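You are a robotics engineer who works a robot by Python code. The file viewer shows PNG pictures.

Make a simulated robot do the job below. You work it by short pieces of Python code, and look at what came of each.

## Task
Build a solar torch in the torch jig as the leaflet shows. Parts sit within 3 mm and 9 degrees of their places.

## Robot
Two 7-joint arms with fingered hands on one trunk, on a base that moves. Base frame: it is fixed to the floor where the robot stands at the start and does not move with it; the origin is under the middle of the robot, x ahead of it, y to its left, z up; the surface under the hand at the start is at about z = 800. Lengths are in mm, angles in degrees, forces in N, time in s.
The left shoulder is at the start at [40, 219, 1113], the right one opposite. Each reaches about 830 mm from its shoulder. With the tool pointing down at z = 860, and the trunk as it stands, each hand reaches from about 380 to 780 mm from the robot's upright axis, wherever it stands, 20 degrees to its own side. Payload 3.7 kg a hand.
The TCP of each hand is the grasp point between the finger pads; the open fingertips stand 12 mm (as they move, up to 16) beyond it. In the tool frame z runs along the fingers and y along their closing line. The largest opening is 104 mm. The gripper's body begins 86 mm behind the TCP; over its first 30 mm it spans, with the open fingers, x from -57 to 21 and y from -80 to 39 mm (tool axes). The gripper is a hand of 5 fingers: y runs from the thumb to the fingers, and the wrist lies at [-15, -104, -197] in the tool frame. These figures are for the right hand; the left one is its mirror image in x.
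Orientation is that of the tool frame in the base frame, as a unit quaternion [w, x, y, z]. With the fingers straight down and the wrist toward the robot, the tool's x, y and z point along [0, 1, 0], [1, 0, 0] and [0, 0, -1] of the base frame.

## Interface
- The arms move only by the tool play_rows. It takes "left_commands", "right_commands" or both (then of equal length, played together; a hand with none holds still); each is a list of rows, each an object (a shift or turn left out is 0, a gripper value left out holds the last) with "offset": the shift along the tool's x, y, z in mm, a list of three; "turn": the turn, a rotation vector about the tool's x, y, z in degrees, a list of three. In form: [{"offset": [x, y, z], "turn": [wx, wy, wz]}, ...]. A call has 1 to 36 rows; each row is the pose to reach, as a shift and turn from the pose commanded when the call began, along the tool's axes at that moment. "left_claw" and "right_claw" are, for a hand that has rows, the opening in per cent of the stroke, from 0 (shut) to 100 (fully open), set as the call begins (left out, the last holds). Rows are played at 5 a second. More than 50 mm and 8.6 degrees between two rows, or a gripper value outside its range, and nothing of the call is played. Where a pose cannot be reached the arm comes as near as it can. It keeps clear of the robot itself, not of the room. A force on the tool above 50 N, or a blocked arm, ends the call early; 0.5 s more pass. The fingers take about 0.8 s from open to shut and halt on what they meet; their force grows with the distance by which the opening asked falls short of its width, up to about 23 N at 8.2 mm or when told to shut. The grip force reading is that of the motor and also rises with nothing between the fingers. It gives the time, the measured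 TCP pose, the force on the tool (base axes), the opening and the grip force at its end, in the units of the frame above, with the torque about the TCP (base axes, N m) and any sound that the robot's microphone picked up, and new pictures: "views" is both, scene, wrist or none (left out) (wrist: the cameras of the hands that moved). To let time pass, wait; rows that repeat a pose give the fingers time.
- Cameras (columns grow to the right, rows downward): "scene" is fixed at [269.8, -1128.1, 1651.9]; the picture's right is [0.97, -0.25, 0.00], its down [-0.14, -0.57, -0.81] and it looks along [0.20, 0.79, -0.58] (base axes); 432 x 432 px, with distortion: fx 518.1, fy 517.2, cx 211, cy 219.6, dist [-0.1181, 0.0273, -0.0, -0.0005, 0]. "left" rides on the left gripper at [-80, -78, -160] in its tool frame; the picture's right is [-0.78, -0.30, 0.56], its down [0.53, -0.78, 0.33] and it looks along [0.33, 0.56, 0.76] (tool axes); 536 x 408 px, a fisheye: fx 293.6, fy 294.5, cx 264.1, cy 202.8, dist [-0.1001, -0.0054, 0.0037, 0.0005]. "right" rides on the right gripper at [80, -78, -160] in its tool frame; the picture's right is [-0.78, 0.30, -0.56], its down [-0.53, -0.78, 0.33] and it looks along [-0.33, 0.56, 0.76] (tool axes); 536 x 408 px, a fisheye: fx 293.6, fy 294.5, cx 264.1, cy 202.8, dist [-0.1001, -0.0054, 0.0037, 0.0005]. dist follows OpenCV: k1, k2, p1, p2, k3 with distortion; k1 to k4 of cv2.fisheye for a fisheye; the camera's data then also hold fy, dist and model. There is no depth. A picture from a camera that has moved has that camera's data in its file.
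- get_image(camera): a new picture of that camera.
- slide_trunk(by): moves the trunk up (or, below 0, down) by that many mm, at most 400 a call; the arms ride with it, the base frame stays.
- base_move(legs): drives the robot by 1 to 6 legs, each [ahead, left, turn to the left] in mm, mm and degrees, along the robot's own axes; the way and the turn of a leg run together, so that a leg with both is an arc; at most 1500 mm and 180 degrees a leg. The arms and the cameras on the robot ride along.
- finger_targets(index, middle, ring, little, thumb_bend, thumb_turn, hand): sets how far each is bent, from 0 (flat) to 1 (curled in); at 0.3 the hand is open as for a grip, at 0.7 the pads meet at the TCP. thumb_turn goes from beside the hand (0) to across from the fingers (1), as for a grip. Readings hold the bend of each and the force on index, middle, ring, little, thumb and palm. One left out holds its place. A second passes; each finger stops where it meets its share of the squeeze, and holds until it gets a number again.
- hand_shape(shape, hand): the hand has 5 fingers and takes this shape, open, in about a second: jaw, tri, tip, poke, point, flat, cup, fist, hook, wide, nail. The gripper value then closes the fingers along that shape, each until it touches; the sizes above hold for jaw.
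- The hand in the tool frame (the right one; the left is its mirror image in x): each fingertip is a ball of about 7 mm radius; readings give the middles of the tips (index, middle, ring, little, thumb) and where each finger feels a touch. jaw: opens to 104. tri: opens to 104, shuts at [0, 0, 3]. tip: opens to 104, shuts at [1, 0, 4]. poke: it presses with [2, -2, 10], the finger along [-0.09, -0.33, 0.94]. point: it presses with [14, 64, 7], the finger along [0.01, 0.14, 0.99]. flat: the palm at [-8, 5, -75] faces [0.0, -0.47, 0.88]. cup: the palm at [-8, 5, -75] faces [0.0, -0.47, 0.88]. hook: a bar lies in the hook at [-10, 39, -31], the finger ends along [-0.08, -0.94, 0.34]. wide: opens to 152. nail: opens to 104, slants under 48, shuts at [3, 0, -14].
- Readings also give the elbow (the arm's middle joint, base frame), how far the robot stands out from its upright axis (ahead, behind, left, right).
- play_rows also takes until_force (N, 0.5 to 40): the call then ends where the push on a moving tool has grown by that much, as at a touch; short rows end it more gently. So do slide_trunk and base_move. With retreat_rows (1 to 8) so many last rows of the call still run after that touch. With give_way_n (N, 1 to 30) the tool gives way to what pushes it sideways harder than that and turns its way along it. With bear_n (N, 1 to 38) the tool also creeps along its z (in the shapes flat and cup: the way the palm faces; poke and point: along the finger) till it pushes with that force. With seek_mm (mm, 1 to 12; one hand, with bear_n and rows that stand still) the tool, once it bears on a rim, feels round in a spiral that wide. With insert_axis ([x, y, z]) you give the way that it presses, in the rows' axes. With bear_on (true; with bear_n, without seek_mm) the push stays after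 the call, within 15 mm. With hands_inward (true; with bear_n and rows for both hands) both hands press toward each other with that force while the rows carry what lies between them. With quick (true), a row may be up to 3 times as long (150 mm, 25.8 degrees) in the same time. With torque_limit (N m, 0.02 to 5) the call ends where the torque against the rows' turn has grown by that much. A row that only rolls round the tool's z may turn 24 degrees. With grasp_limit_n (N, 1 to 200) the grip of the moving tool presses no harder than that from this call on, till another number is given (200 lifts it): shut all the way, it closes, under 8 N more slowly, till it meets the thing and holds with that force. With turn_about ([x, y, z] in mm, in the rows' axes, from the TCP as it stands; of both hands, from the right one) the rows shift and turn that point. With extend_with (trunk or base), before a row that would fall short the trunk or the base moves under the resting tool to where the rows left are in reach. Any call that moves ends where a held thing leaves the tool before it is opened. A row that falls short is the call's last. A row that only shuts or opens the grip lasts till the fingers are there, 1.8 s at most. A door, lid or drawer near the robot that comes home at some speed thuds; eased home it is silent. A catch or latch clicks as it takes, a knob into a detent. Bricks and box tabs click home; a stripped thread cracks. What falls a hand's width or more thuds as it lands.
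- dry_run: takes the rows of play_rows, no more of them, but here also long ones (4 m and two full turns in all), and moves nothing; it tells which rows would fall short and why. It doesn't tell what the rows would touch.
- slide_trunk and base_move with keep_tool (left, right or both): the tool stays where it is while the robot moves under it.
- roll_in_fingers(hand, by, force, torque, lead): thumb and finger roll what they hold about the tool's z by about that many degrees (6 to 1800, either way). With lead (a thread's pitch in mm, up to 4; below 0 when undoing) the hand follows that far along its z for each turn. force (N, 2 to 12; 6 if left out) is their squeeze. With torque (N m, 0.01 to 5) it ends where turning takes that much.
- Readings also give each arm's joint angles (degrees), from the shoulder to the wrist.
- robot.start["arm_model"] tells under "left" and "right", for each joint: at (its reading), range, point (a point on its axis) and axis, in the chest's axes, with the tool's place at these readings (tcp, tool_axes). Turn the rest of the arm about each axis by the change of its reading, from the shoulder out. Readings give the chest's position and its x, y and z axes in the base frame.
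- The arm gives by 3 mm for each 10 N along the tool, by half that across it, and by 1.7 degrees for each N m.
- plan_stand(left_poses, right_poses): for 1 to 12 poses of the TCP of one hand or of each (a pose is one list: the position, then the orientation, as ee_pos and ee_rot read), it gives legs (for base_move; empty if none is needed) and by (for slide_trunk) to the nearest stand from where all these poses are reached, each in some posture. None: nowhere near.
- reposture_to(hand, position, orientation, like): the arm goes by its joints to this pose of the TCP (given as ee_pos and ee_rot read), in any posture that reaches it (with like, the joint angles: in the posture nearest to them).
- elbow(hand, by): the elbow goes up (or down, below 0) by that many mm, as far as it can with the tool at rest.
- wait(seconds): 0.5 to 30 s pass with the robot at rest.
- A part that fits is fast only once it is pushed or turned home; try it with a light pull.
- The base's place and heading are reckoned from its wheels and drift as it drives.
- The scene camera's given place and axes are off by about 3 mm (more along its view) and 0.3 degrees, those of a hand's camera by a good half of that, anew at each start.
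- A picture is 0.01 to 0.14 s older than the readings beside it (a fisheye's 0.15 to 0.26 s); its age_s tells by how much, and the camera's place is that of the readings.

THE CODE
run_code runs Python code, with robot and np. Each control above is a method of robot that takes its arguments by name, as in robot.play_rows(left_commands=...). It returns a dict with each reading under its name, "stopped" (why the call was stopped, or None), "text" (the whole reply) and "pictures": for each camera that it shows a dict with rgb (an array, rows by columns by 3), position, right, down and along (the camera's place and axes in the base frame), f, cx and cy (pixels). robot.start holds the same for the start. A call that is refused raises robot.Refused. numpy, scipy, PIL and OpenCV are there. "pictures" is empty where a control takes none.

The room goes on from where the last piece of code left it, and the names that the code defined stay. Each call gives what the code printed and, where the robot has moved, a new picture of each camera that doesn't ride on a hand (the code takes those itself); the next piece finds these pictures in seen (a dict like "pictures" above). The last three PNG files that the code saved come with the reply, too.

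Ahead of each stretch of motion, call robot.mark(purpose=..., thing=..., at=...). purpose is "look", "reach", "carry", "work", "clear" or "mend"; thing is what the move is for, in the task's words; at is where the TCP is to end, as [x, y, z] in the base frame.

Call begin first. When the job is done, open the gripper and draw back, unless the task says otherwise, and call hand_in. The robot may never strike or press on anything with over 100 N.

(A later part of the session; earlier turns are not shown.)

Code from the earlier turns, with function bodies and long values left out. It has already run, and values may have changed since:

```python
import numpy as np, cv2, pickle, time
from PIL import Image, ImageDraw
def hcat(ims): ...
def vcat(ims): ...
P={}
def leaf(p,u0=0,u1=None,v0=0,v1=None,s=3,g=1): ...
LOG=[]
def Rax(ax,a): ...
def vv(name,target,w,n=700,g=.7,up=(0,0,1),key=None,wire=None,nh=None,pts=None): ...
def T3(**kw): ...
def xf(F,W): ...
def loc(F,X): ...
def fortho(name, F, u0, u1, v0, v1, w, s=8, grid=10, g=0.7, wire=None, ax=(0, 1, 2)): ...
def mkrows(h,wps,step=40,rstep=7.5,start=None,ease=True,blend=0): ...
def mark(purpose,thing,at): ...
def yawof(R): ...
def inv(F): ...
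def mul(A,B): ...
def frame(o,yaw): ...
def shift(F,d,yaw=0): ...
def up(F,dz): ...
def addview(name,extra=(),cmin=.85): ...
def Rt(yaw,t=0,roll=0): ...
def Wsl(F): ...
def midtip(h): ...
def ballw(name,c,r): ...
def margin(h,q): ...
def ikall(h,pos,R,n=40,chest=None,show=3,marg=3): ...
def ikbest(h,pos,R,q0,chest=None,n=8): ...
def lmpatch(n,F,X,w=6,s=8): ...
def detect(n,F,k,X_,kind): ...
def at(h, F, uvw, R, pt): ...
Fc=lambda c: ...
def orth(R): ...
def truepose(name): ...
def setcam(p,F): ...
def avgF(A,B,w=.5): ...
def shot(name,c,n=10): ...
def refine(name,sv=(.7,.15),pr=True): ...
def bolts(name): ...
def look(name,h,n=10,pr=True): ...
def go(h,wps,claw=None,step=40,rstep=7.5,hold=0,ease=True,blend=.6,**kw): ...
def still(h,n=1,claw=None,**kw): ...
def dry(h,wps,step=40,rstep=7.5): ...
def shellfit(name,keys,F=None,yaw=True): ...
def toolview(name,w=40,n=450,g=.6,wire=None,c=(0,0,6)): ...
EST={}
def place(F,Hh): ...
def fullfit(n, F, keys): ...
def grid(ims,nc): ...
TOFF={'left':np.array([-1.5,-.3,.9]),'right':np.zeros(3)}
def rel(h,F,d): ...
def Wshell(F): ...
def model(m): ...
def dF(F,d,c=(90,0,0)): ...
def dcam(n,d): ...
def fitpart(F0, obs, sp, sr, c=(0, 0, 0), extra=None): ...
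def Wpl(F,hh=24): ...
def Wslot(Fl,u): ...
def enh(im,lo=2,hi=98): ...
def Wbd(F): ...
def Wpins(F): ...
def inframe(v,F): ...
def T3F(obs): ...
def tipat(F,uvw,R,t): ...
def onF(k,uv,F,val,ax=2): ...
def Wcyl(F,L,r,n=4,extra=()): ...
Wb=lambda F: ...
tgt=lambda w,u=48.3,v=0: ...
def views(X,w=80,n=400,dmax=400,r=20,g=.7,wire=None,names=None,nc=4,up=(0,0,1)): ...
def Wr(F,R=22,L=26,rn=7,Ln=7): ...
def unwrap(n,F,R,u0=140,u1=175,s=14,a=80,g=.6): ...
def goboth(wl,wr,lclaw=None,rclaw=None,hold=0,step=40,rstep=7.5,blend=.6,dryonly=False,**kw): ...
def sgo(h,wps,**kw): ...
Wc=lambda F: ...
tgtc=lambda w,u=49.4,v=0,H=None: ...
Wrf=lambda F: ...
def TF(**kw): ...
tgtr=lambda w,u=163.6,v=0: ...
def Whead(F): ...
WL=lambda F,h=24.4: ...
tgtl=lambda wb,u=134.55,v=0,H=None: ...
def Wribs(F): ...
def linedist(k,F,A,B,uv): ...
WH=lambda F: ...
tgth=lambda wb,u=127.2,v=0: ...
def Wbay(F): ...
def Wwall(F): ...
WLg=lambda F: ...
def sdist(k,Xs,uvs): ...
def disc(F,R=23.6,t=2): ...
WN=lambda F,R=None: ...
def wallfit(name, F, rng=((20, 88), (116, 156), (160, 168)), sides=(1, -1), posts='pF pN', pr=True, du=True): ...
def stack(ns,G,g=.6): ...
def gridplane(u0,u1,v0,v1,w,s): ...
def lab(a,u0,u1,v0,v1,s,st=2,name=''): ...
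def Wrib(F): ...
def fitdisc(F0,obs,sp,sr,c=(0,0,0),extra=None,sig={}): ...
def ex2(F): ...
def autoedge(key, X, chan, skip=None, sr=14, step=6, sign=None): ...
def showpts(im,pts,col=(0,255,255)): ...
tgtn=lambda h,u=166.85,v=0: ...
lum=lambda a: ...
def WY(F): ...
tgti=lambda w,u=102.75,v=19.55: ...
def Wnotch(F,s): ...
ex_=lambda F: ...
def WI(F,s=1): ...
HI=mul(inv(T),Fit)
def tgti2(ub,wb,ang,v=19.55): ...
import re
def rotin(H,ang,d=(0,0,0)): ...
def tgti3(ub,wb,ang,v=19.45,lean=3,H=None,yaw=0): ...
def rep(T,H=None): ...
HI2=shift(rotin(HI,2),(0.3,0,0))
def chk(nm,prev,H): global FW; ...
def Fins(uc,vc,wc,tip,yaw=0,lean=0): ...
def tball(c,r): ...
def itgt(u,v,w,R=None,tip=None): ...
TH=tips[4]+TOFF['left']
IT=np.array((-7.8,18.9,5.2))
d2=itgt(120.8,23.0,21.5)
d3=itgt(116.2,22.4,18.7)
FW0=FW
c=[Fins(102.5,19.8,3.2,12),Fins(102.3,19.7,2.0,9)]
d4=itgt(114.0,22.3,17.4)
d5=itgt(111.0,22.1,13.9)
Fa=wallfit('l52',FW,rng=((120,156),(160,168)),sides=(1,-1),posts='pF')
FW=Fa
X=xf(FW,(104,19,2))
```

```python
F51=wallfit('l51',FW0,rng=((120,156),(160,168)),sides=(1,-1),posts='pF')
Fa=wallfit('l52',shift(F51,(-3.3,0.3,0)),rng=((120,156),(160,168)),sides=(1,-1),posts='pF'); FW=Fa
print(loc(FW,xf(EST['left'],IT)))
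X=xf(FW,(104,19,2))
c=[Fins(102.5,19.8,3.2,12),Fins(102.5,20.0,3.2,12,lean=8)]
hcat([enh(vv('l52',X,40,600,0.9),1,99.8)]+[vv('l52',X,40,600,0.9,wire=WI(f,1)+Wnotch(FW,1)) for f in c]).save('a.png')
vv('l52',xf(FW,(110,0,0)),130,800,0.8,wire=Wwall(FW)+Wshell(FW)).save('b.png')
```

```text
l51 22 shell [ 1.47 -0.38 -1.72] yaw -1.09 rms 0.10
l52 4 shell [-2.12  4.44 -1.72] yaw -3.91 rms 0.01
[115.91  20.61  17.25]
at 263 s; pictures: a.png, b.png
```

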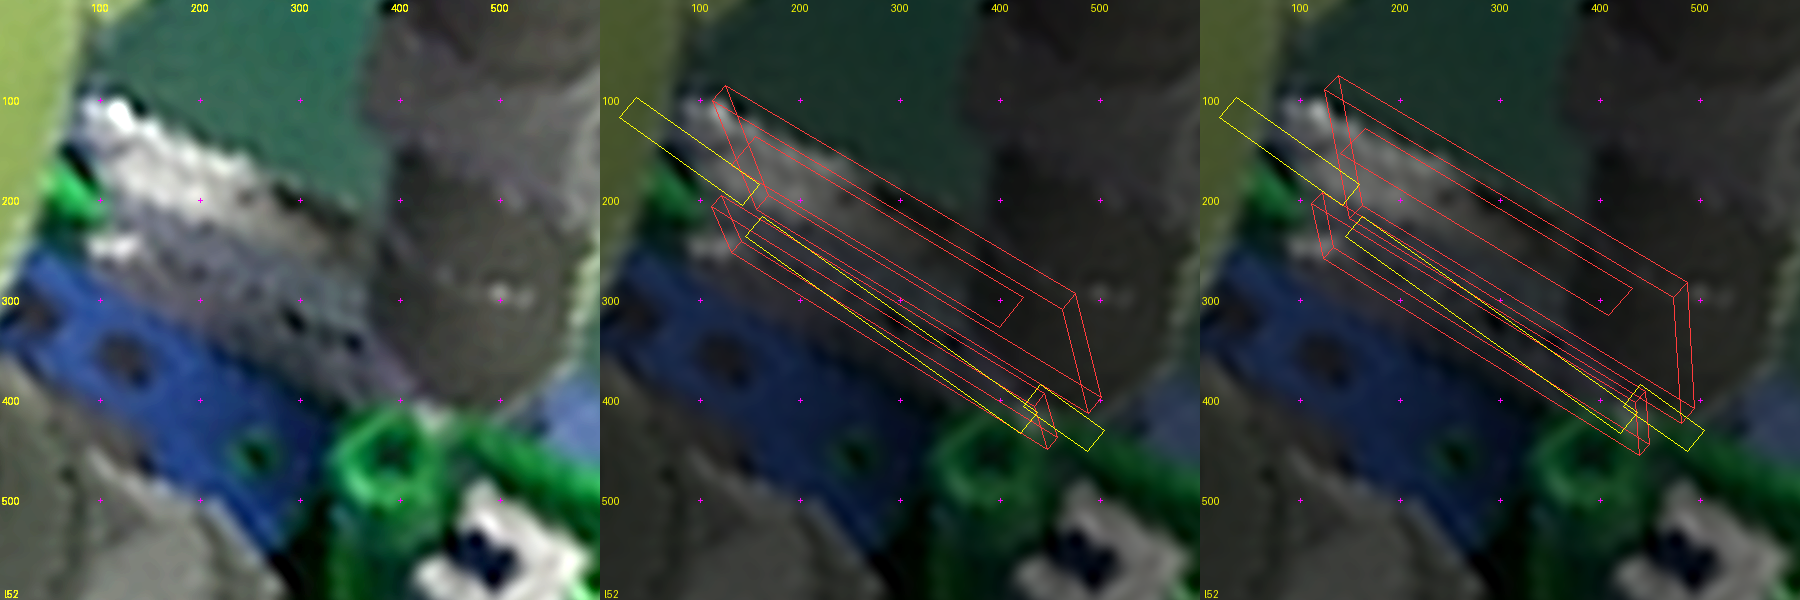

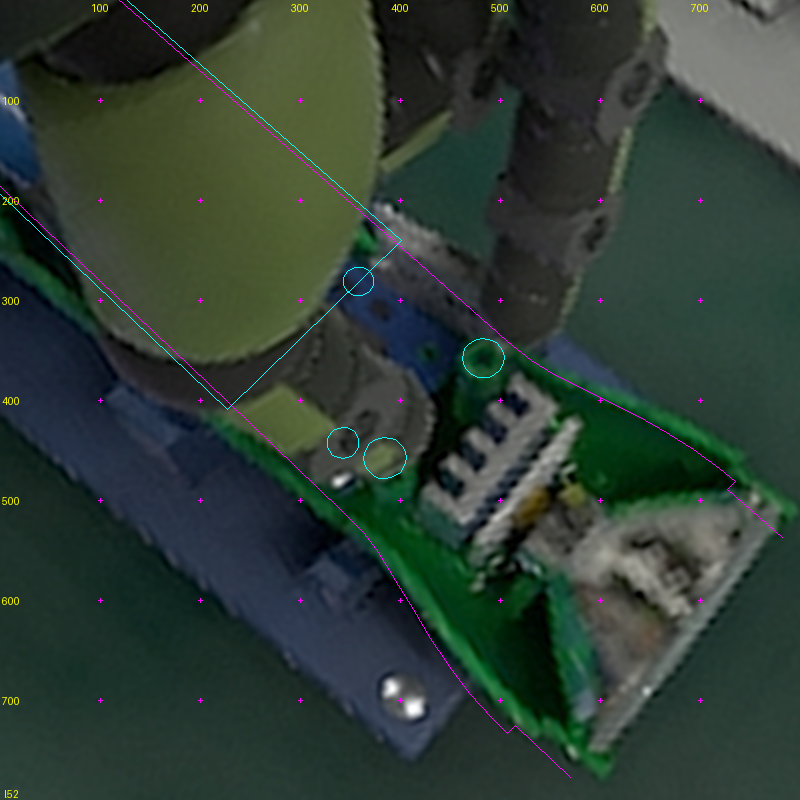

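```python
FW=F51
def rollF(F,du,dv,dw,yaw,roll,piv=(100,0,-10)):
    G=shift(F,np.array(piv,float)+[du,dv,dw],yaw); G=mul(G,(np.zeros(3),Rax((1,0,0),roll))); return shift(G,-np.array(piv,float))
X=xf(FW,(110,0,0))
hcat([vv('l51',X,130,850,0.8,wire=Wwall(F51)+Wshell(F51)),vv('l52',X,130,850,0.8,wire=Wwall(shift(F51,(-2.5,0,0)))+Wshell(shift(F51,(-2.5,0,0))))]).save('a.png')
X=xf(FW,(30,-10,0))
hcat([vv('l51',X,130,850,0.8,wire=Wwall(F51)+Wshell(F51)),vv('l52',X,130,850,0.8,wire=Wwall(shift(F51,(-2.5,0,0)))+Wshell(shift(F51,(-2.5,0,0))))]).save('b.png')
```

```text
at 263 s; pictures: a.png, b.png
```

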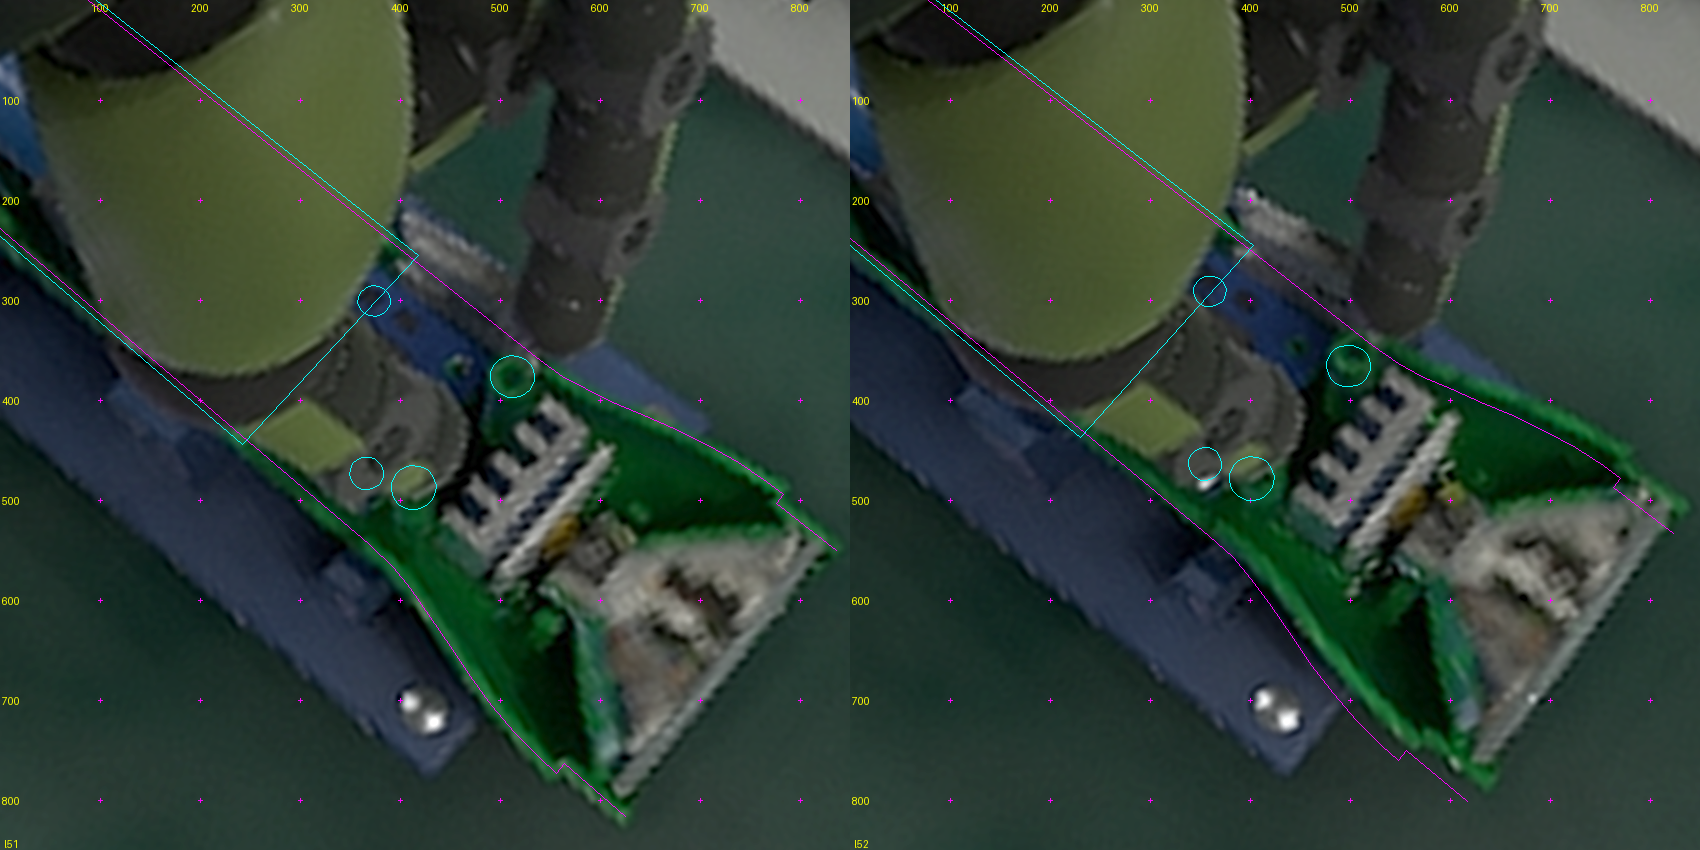

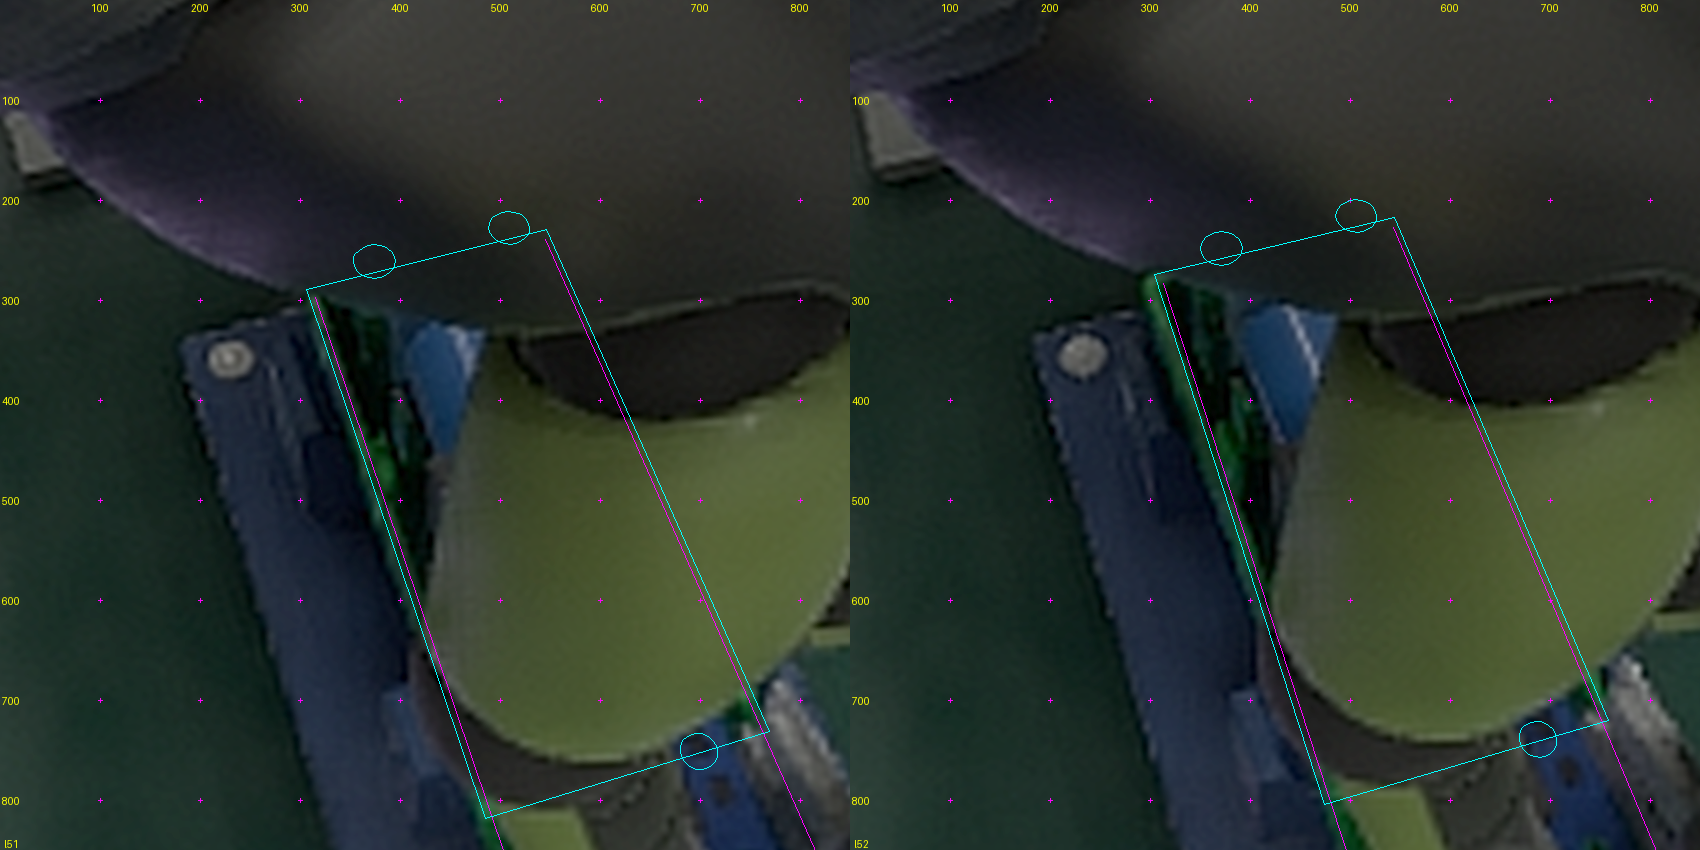

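```python
G=shift(shift(F51,(100-1.8,1.2,0),2.2),(-100,0,0))
Fa=wallfit('l52',G,rng=((120,156),(160,168)),sides=(1,-1),posts='pF'); FW=Fa
print(loc(FW,xf(EST['left'],IT)))
X=xf(FW,(104,19,2))
c=[Fins(102.5,19.8,3.2,12),Fins(102.5,20.0,3.0,12,lean=8)]
hcat([enh(vv('l52',X,40,600,0.9),1,99.8)]+[vv('l52',X,40,600,0.9,wire=WI(f,1)+Wnotch(FW,1)) for f in c]).save('a.png')
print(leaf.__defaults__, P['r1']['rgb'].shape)
Image.fromarray(P['r1']['rgb']).resize((1072,816)).save('b.png')
```

```text
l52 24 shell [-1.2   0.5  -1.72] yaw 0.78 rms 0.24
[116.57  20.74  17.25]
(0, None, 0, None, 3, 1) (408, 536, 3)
at 263 s; pictures: a.png, b.png
```

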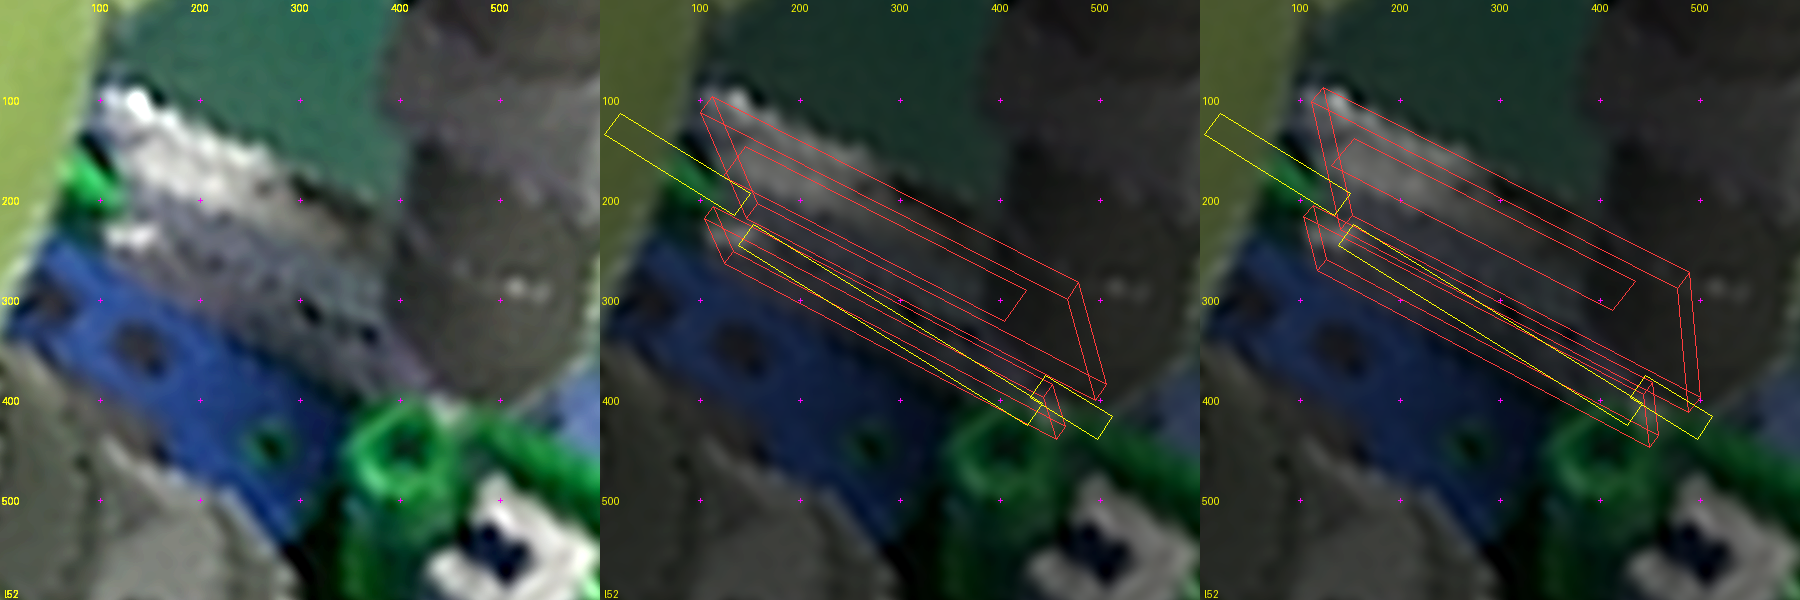

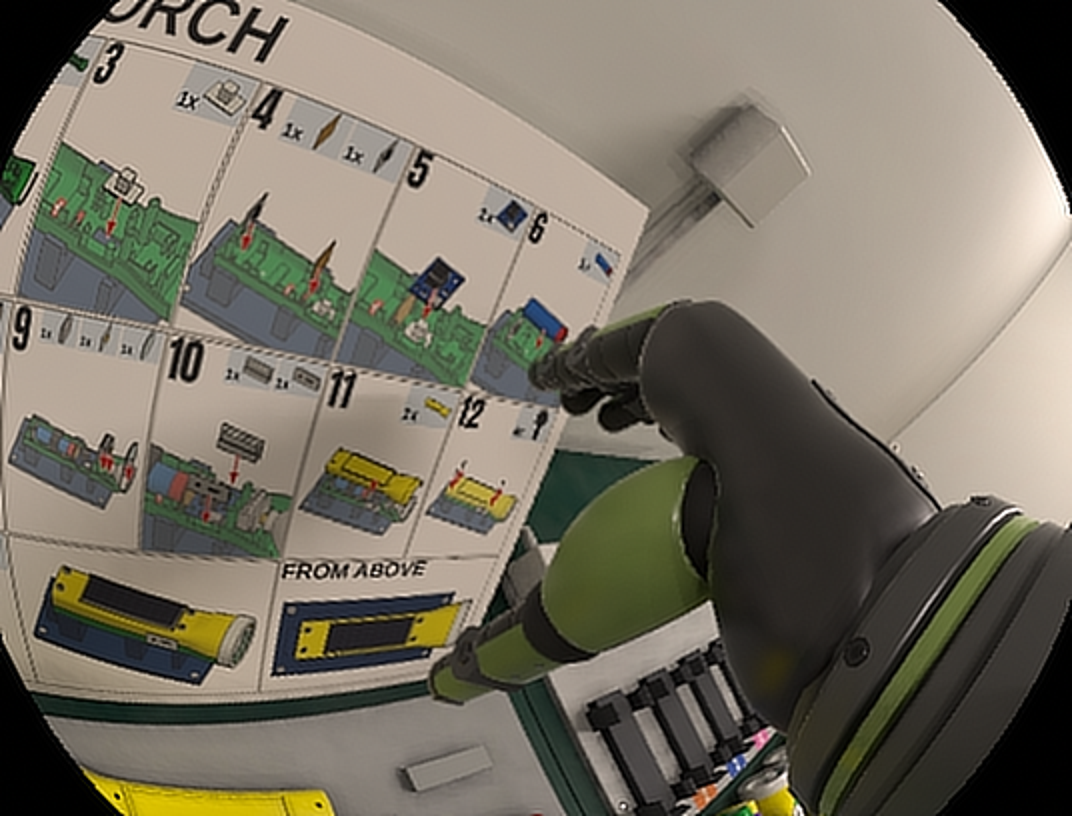

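```python
Rn=FW[1]@Rax((1,0,0),-16)@FW[1].T@EST['left'][1]
Rm=FW[1]@Rax((1,0,0),-3)@FW[1].T@EST['left'][1]
e0=itgt(117.5,20.8,21.0,Rm); e1=itgt(125.8,23.4,18); e2=itgt(126.0,23.4,8.8)
for d in (e0,e1,e2): print(loc(FW,xf(d,IT)),loc(FW,xf(d,TH)),yawof(d[1]))
r=dry('left',[(*e0,4),(*e1,5),(*e2,4),(*itgt(121,22.8,7.8),2)],40,6); print(r['text'][:500])
```

```text
[117.5  20.8  21. ] [113.45  -8.72  26.94] 13.731750136299796
[125.8  23.4  18. ] [121.75  -4.03  30.43] 13.931604731360691
[126.   23.4   8.8] [121.95  -4.03  21.23] 13.931604731360691
10 rows: every row is in reach
left fingertips at the last pose, as now bent (base frame): [[485.0, -206.0, 851.0], [482.0, -177.0, 912.0], [477.0, -161.0, 916.0], [475.0, -148.0, 917.0], [459.0, -208.0, 864.0]]
every row is in reach
left fingertips at the last pose, as now bent (base frame): [[485.0, -206.0, 851.0], [482.0, -177.0, 912.0], [477.0, -161.0, 916.0], [475.0, -148.0, 917.0], [459.0, -208.0, 864.0]]
at 263 s; pictures: scene
```

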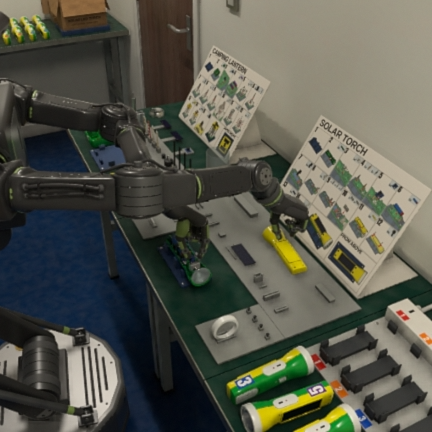

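```python
Rn=FW[1]@Rax((1,0,0),-19)@FW[1].T@EST['left'][1]
e1=itgt(125.8,23.6,18); e2=itgt(126.0,23.6,9.0)
r=sgo('left',[(*e0,4),(*e1,5),(*e2,4)],rstep=6,hold=1)
look('l53','left')
Fa=wallfit('l53',FW,rng=((132,156),(160,168)),sides=(1,-1),posts='pF'); FW=Fa
print(loc(FW,xf(EST['left'],IT)),loc(FW,xf(EST['left'],TH)))
X=xf(FW,(108,19,2))
c=[Fins(102.5,19.8,3.0,12,lean=4)]
hcat([enh(vv('l53',X,50,800,0.9),1,99.8)]+[vv('l53',X,50,800,0.9,wire=WI(f,1)+Wnotch(FW,1)+[ballw('l53',xf(EST['left'],IT),6.5)]) for f in c]).save('a.png')
print(loc(FW,P['l53']['position']))
```

```text
8 rows: every row is in reach
left fingertips at the last pose, as now bent (base frame): [[487.0, -211.0, 853.0], [487.0, -181.0, 913.0], [482.0, -165.0, 917.0], [480.0, -152.0, 918.0], [461.0, -212.0, 867.0]]
[264.8] stop=None pos=[470.5, -207.2, 863.6] F=[0.1, -0.5, 0.0] T=[0.0, 0.0, 0.01] gap=14.6 gf=0.0 ff=[0.0, 0.0, 0.0, 0.0, 0.0, 0.1]
    left joints allow a turn about the tool's z of: [70.0, -20.0]
l53 19 before 0.55 after 0.08 [-0.19 -0.87 -0.49 -0.09  0.    0.06]
  true [ 470.15 -207.15  864.54] bias [-0.35  0.05  0.94] yaw 14.0 bolts 0
l53 20 shell [-0.56 -0.4  -1.72] yaw 0.70 rms 0.16
[125.86  23.88  10.46] [121.87  -2.86  24.34]
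[158.1   20.67 213.46]
at 265 s; pictures: scene, a.png
```

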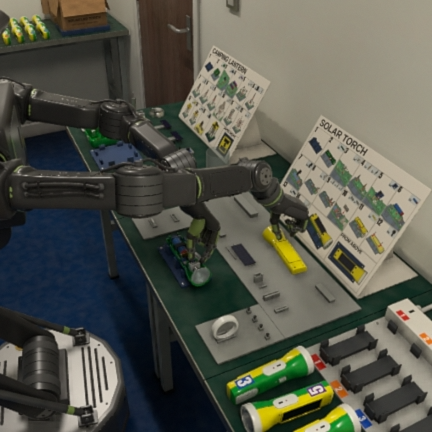

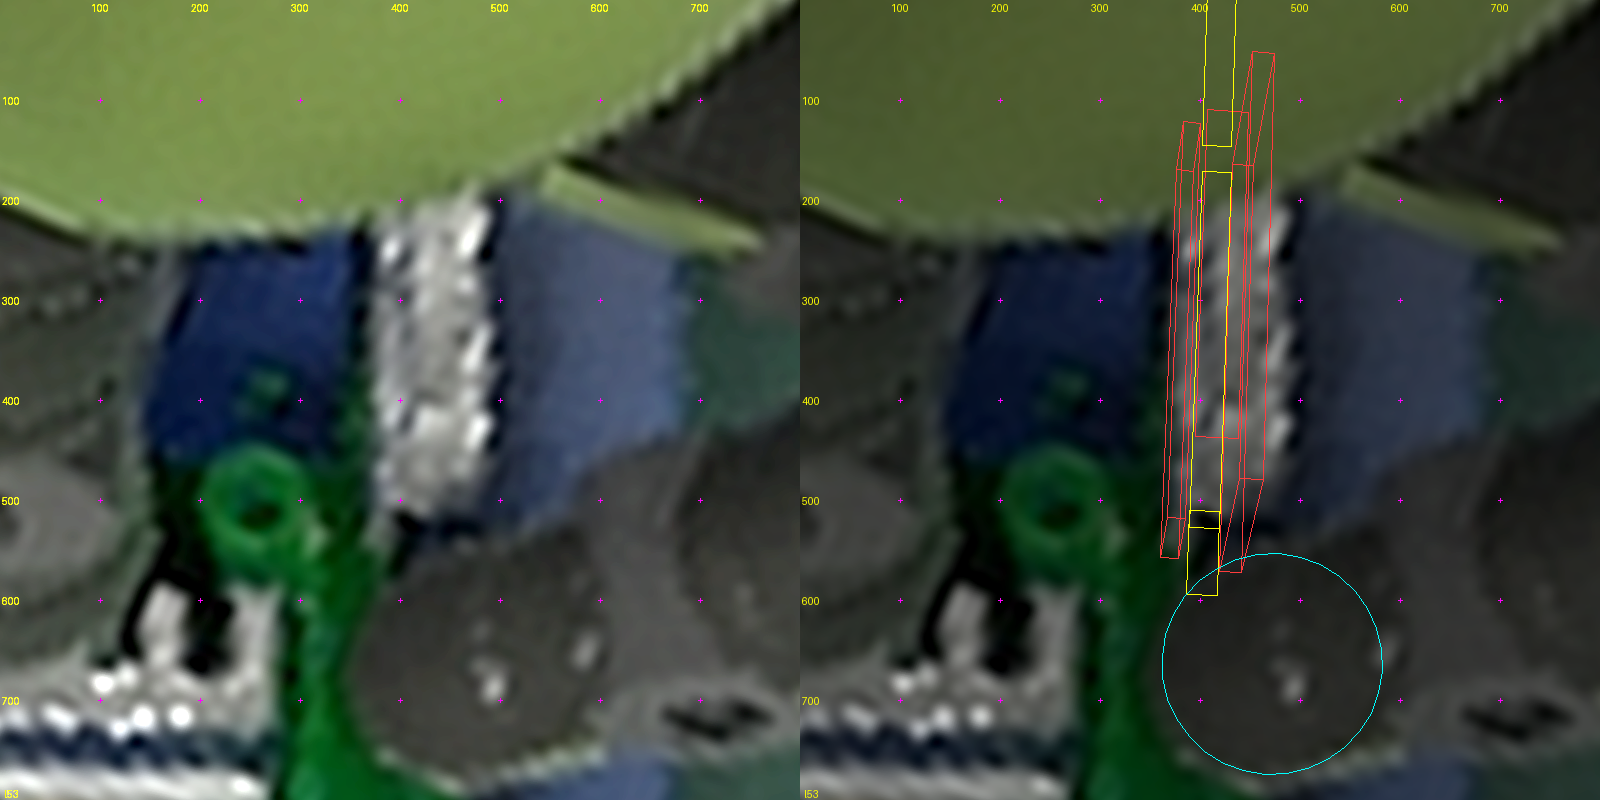

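```python
a=fortho('l53',FW,94,134,8,30,0,32,2,0.8); b=fortho('l53',FW,94,134,8,30,0,32,2,0.5)
vcat([enh(a,0.5,99.8),enh(b,0.5,90)]).save('a.png')
vv('l53',xf(FW,(135,0,0)),110,900,0.8,wire=Wwall(FW)+Wshell(FW)).save('b.png')
```

```text
at 265 s; pictures: a.png, b.png
```

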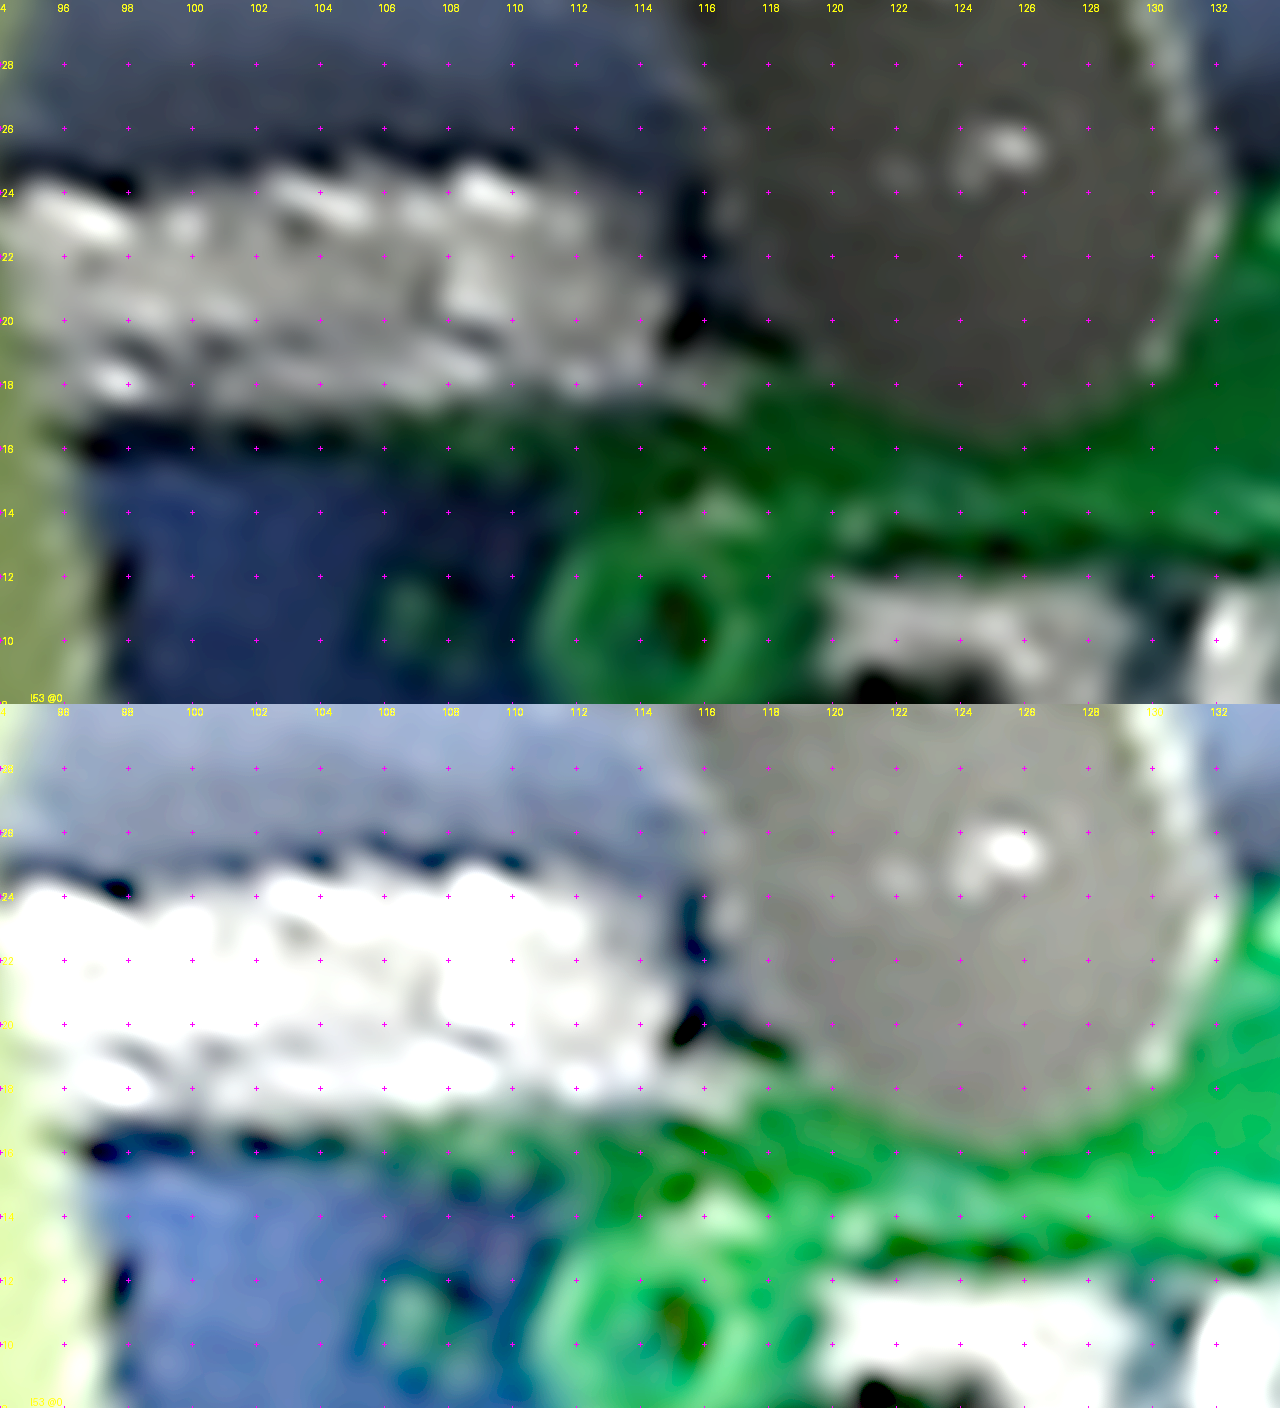

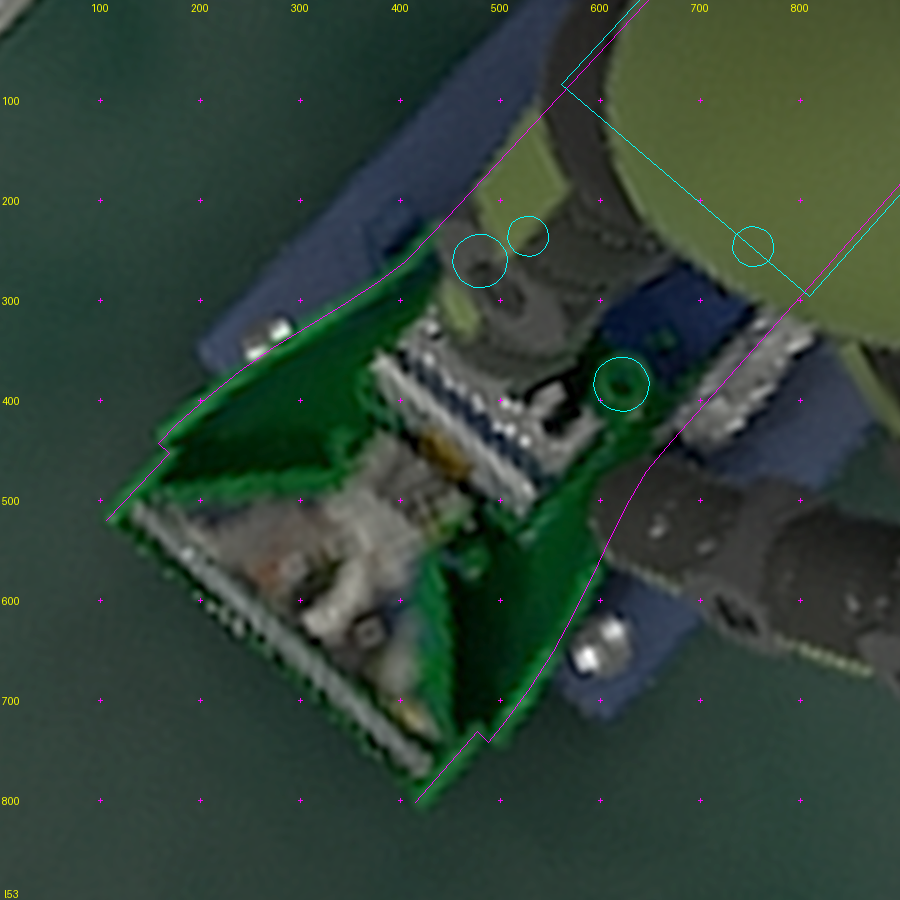

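```python
e3=rel('left',FW,(-5.4,-0.1,-1.8)); e4=rel('left',FW,(-0.5,0.3,-0.8))
r=sgo('left',[(*e3,1.8)],hold=1,until_force=3)
print(re.findall('left_(?:touch|bend).*',LOG[-1][2]))
look('l54','left')
Fa=wallfit('l54',shift(FW,(-0.5,0,0)),rng=((132,156),(160,168)),sides=(1,-1),posts='pF'); FW=Fa
print(loc(FW,xf(EST['left'],IT)),loc(FW,xf(EST['left'],TH)))
a=fortho('l54',FW,90,134,8,30,0,28,2,0.8); b=fortho('l53',wallfit('l53',FW,rng=((132,156),(160,168)),sides=(1,-1),posts='pF'),90,134,8,30,0,28,2,0.8)
vcat([enh(b,0.5,99.8),enh(a,0.5,99.8)]).save('a.png')
```

```text
5 rows: every row is in reach
left fingertips at the last pose, as now bent (base frame): [[486.0, -206.0, 851.0], [486.0, -176.0, 911.0], [481.0, -159.0, 915.0], [479.0, -147.0, 917.0], [460.0, -207.0, 865.0]]
[266.2] stop=None pos=[470.7, -202.5, 861.9] F=[-0.1, -0.1, 0.7] T=[-0.01, 0.03, 0.0] gap=14.6 gf=0.2 ff=[0.5, 0.0, 0.0, 0.0, 0.1, 0.0]
    left joints allow a turn about the tool's z of: [70.0, -20.0]
['left_bend: [0.6, 0.99, 1.0, 1.0, 0.67, 1.0]', 'left_touch: [[0.2, 18.6, 5.3], -, -, -, -]']
l54 19 before 0.36 after 0.08 [ 0.25 -0.77  0.17 -0.05  0.05  0.01]
  true [ 469.47 -202.52  862.6 ] bias [-1.23 -0.02  0.7 ] yaw 14.1 bolts 0
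l54 20 shell [-0.61 -0.69 -1.72] yaw 0.94 rms 0.17
[121.32  24.15   8.49] [117.24  -2.55  22.42]
l53 20 shell [-0.61 -0.45 -1.72] yaw 0.74 rms 0.17
at 266 s; pictures: scene, a.png
```

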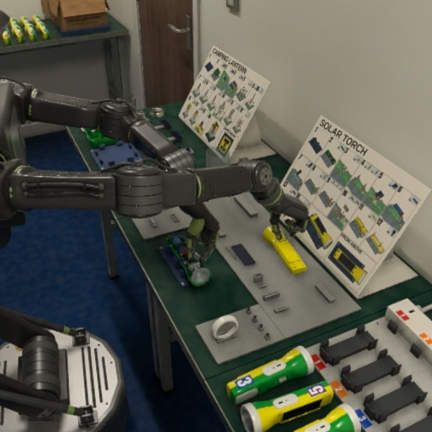

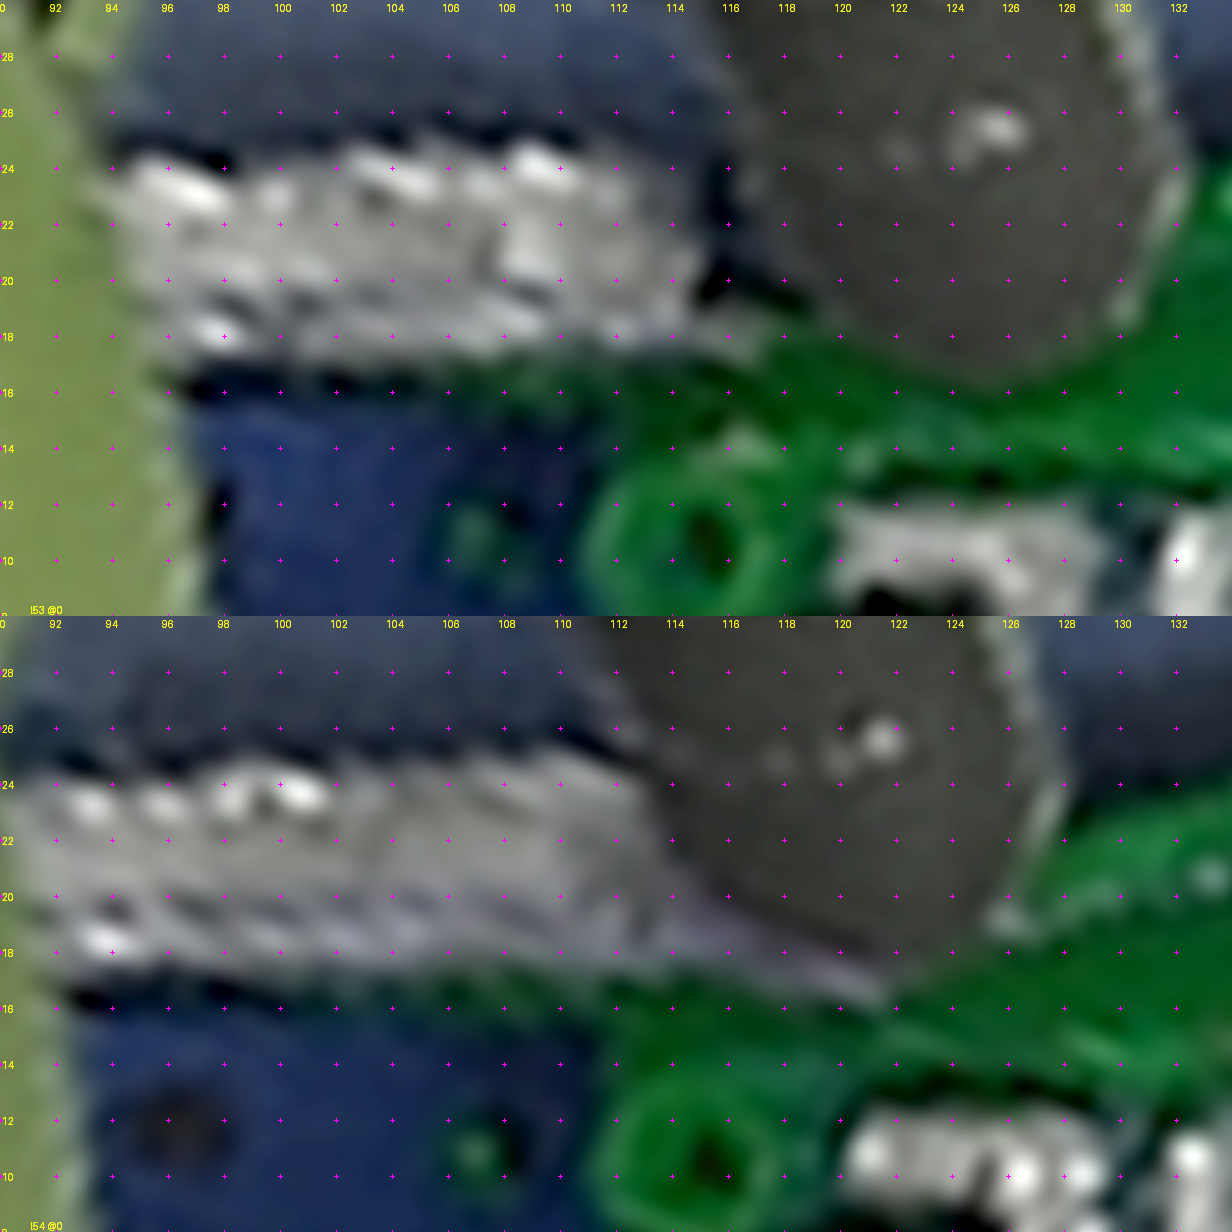

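```python
e3=rel('left',FW,(-1.2,-0.5,-1.0)); e4=rel('left',FW,(5.5,0.3,1.0))
r=sgo('left',[(*e3,1.8),(*e4,2.5)],hold=1)
look('l55','left')
Fa=wallfit('l55',shift(FW,(-0.5,0,0)),rng=((132,156),(160,168)),sides=(1,-1),posts='pF'); FW=Fa
print(loc(FW,xf(EST['left'],IT)),loc(FW,xf(EST['left'],TH)))
a=fortho('l55',FW,90,134,8,30,0,28,2,0.8)
vcat([enh(b,0.5,99.8),enh(a,0.5,99.8)]).save('a.png')
```

```text
6 rows: every row is in reach
left fingertips at the last pose, as now bent (base frame): [[488.0, -211.0, 852.0], [488.0, -181.0, 912.0], [482.0, -165.0, 916.0], [480.0, -152.0, 918.0], [462.0, -212.0, 866.0]]
[267.7] stop=None pos=[472.1, -207.3, 863.5] F=[0.0, 0.2, 0.1] T=[0.02, 0.0, 0.01] gap=14.6 gf=0.0 ff=[0.1, 0.1, 0.0, 0.0, 0.0, 0.0]
    left joints allow a turn about the tool's z of: [70.0, -20.0]
l55 19 before 0.34 after 0.11 [-0.03 -1.14  0.48 -0.01  0.05  0.02]
  true [ 470.12 -207.79  863.71] bias [-1.98 -0.49  0.21] yaw 14.1 bolts 0
l55 19 shell [-1.05 -0.15 -1.72] yaw 0.56 rms 0.21
[126.9   23.57   9.59] [122.99  -3.13  23.54]
at 268 s; pictures: scene, a.png
```

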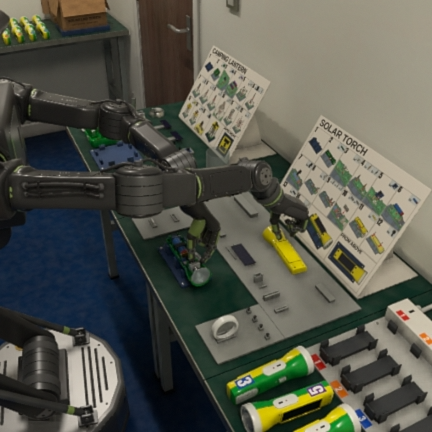

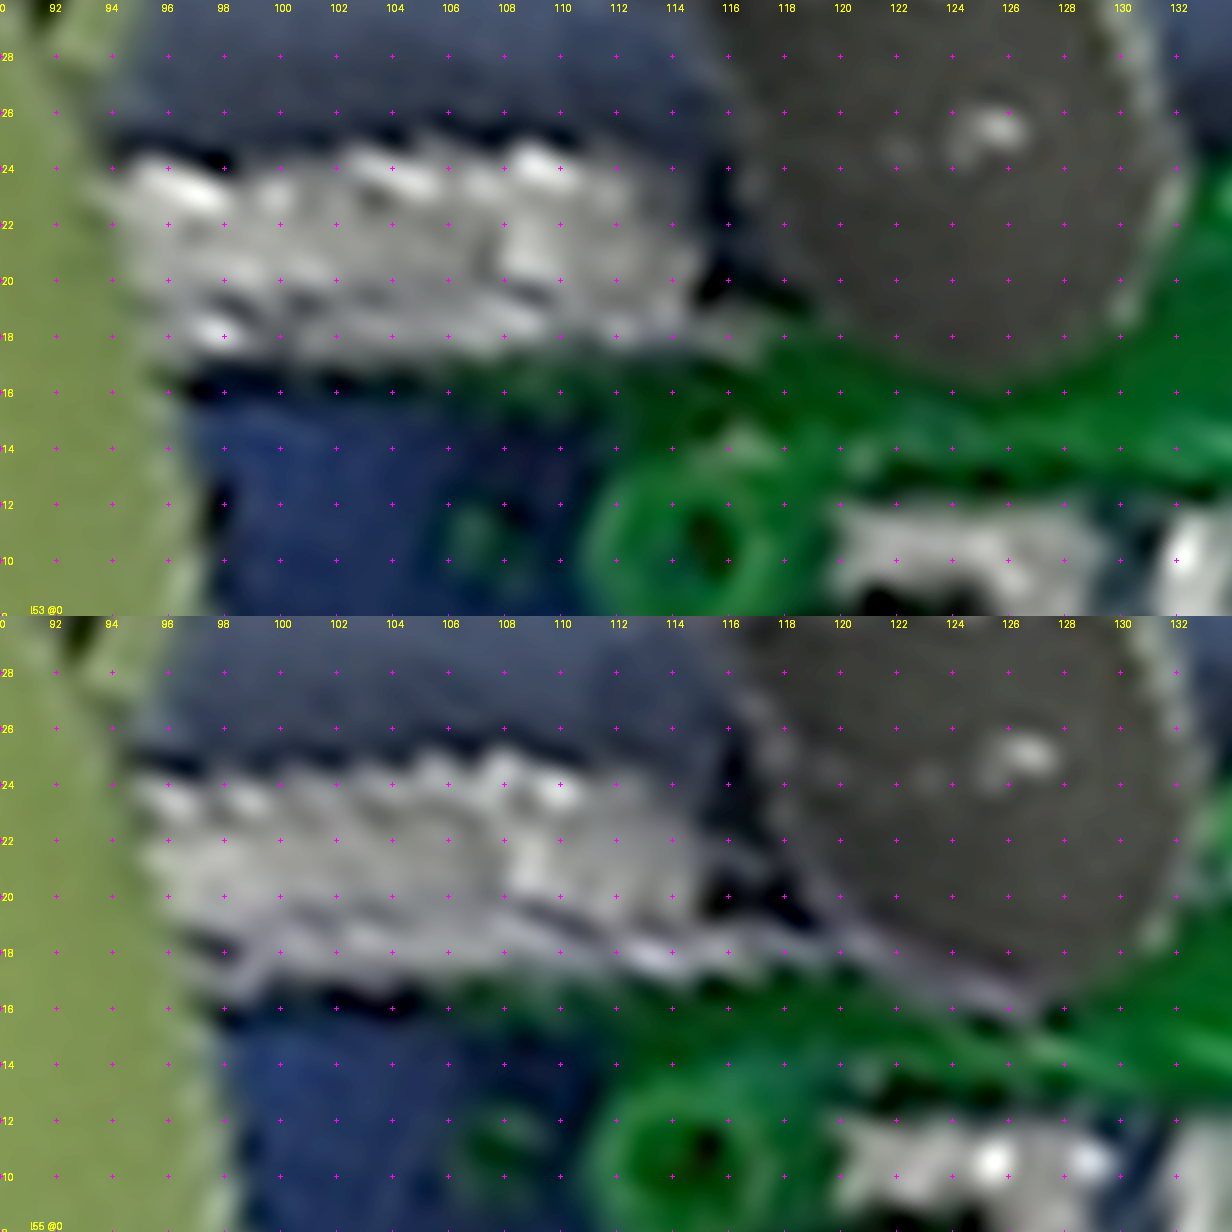

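```python
Fst=Fins(102.6,20.25,2.9,12,lean=8)
Rg=place(Fst,(HI2[0],rotin(HI,0)[1]))[1]
Rg=FW[1]@Rax((0,1,0),0)@FW[1].T@Rg
print('yaw',yawof(Rg),np.round(FW[1].T@Rg,2))
TH6=np.array((-1.2,-12.9,2.4))+TOFF['left']; IT6=np.array((-1.9,7.2,4.6))+TOFF['left']
g0=rel('left',FW,(0,0,13))
g1=itgt(105.9,12.0,24,Rg,TH6); g2=itgt(105.9,12.0,19,Rg,TH6); g3=itgt(105.9,12.1,10.2,Rg,TH6)
for d in (g1,g2,g3): print(loc(FW,xf(d,IT6)),loc(FW,xf(d,TH6)),loc(Fst,xf(d,IT6)),loc(Fst,xf(d,TH6)))
r=dry('left',[(*g0,7),(*g1,7),(*g2,4),(*g3,3)],40,7); print(r['text'][:300])
```

```text
yaw 13.482387054114941 [[-0.98 -0.05  0.19]
 [-0.05  1.   -0.  ]
 [-0.19 -0.01 -0.98]]
[106.08  32.11  21.75] [105.9  12.   24. ] [ 7.33  9.28 19.19] [  7.61 -10.95  18.61]
[106.08  32.11  16.75] [105.9  12.   19. ] [ 6.29  9.96 14.35] [  6.58 -10.27  13.77]
[106.08  32.21   7.95] [105.9  12.1  10.2] [ 4.46 11.25  5.84] [ 4.75 -8.97  5.26]
12 rows: every row is in reach
left fingertips at the last pose, as now bent (base frame): [[505.0, -190.0, 851.0], [479.0, -169.0, 909.0], [472.0, -154.0, 913.0], [469.0, -141.0, 915.0], [475.0, -192.0, 852.0]]
every row is in reach
left fingertips at the last pose, as now bent (base frame): [[505.0, -190.0, 851.0], [479.0, -169.0, 909.0], [472.0, -154.0, 913.0], [469.0, -141.0, 915.0], [475.0, -192.0, 852.0]]
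at 268 s; pictures: scene
```

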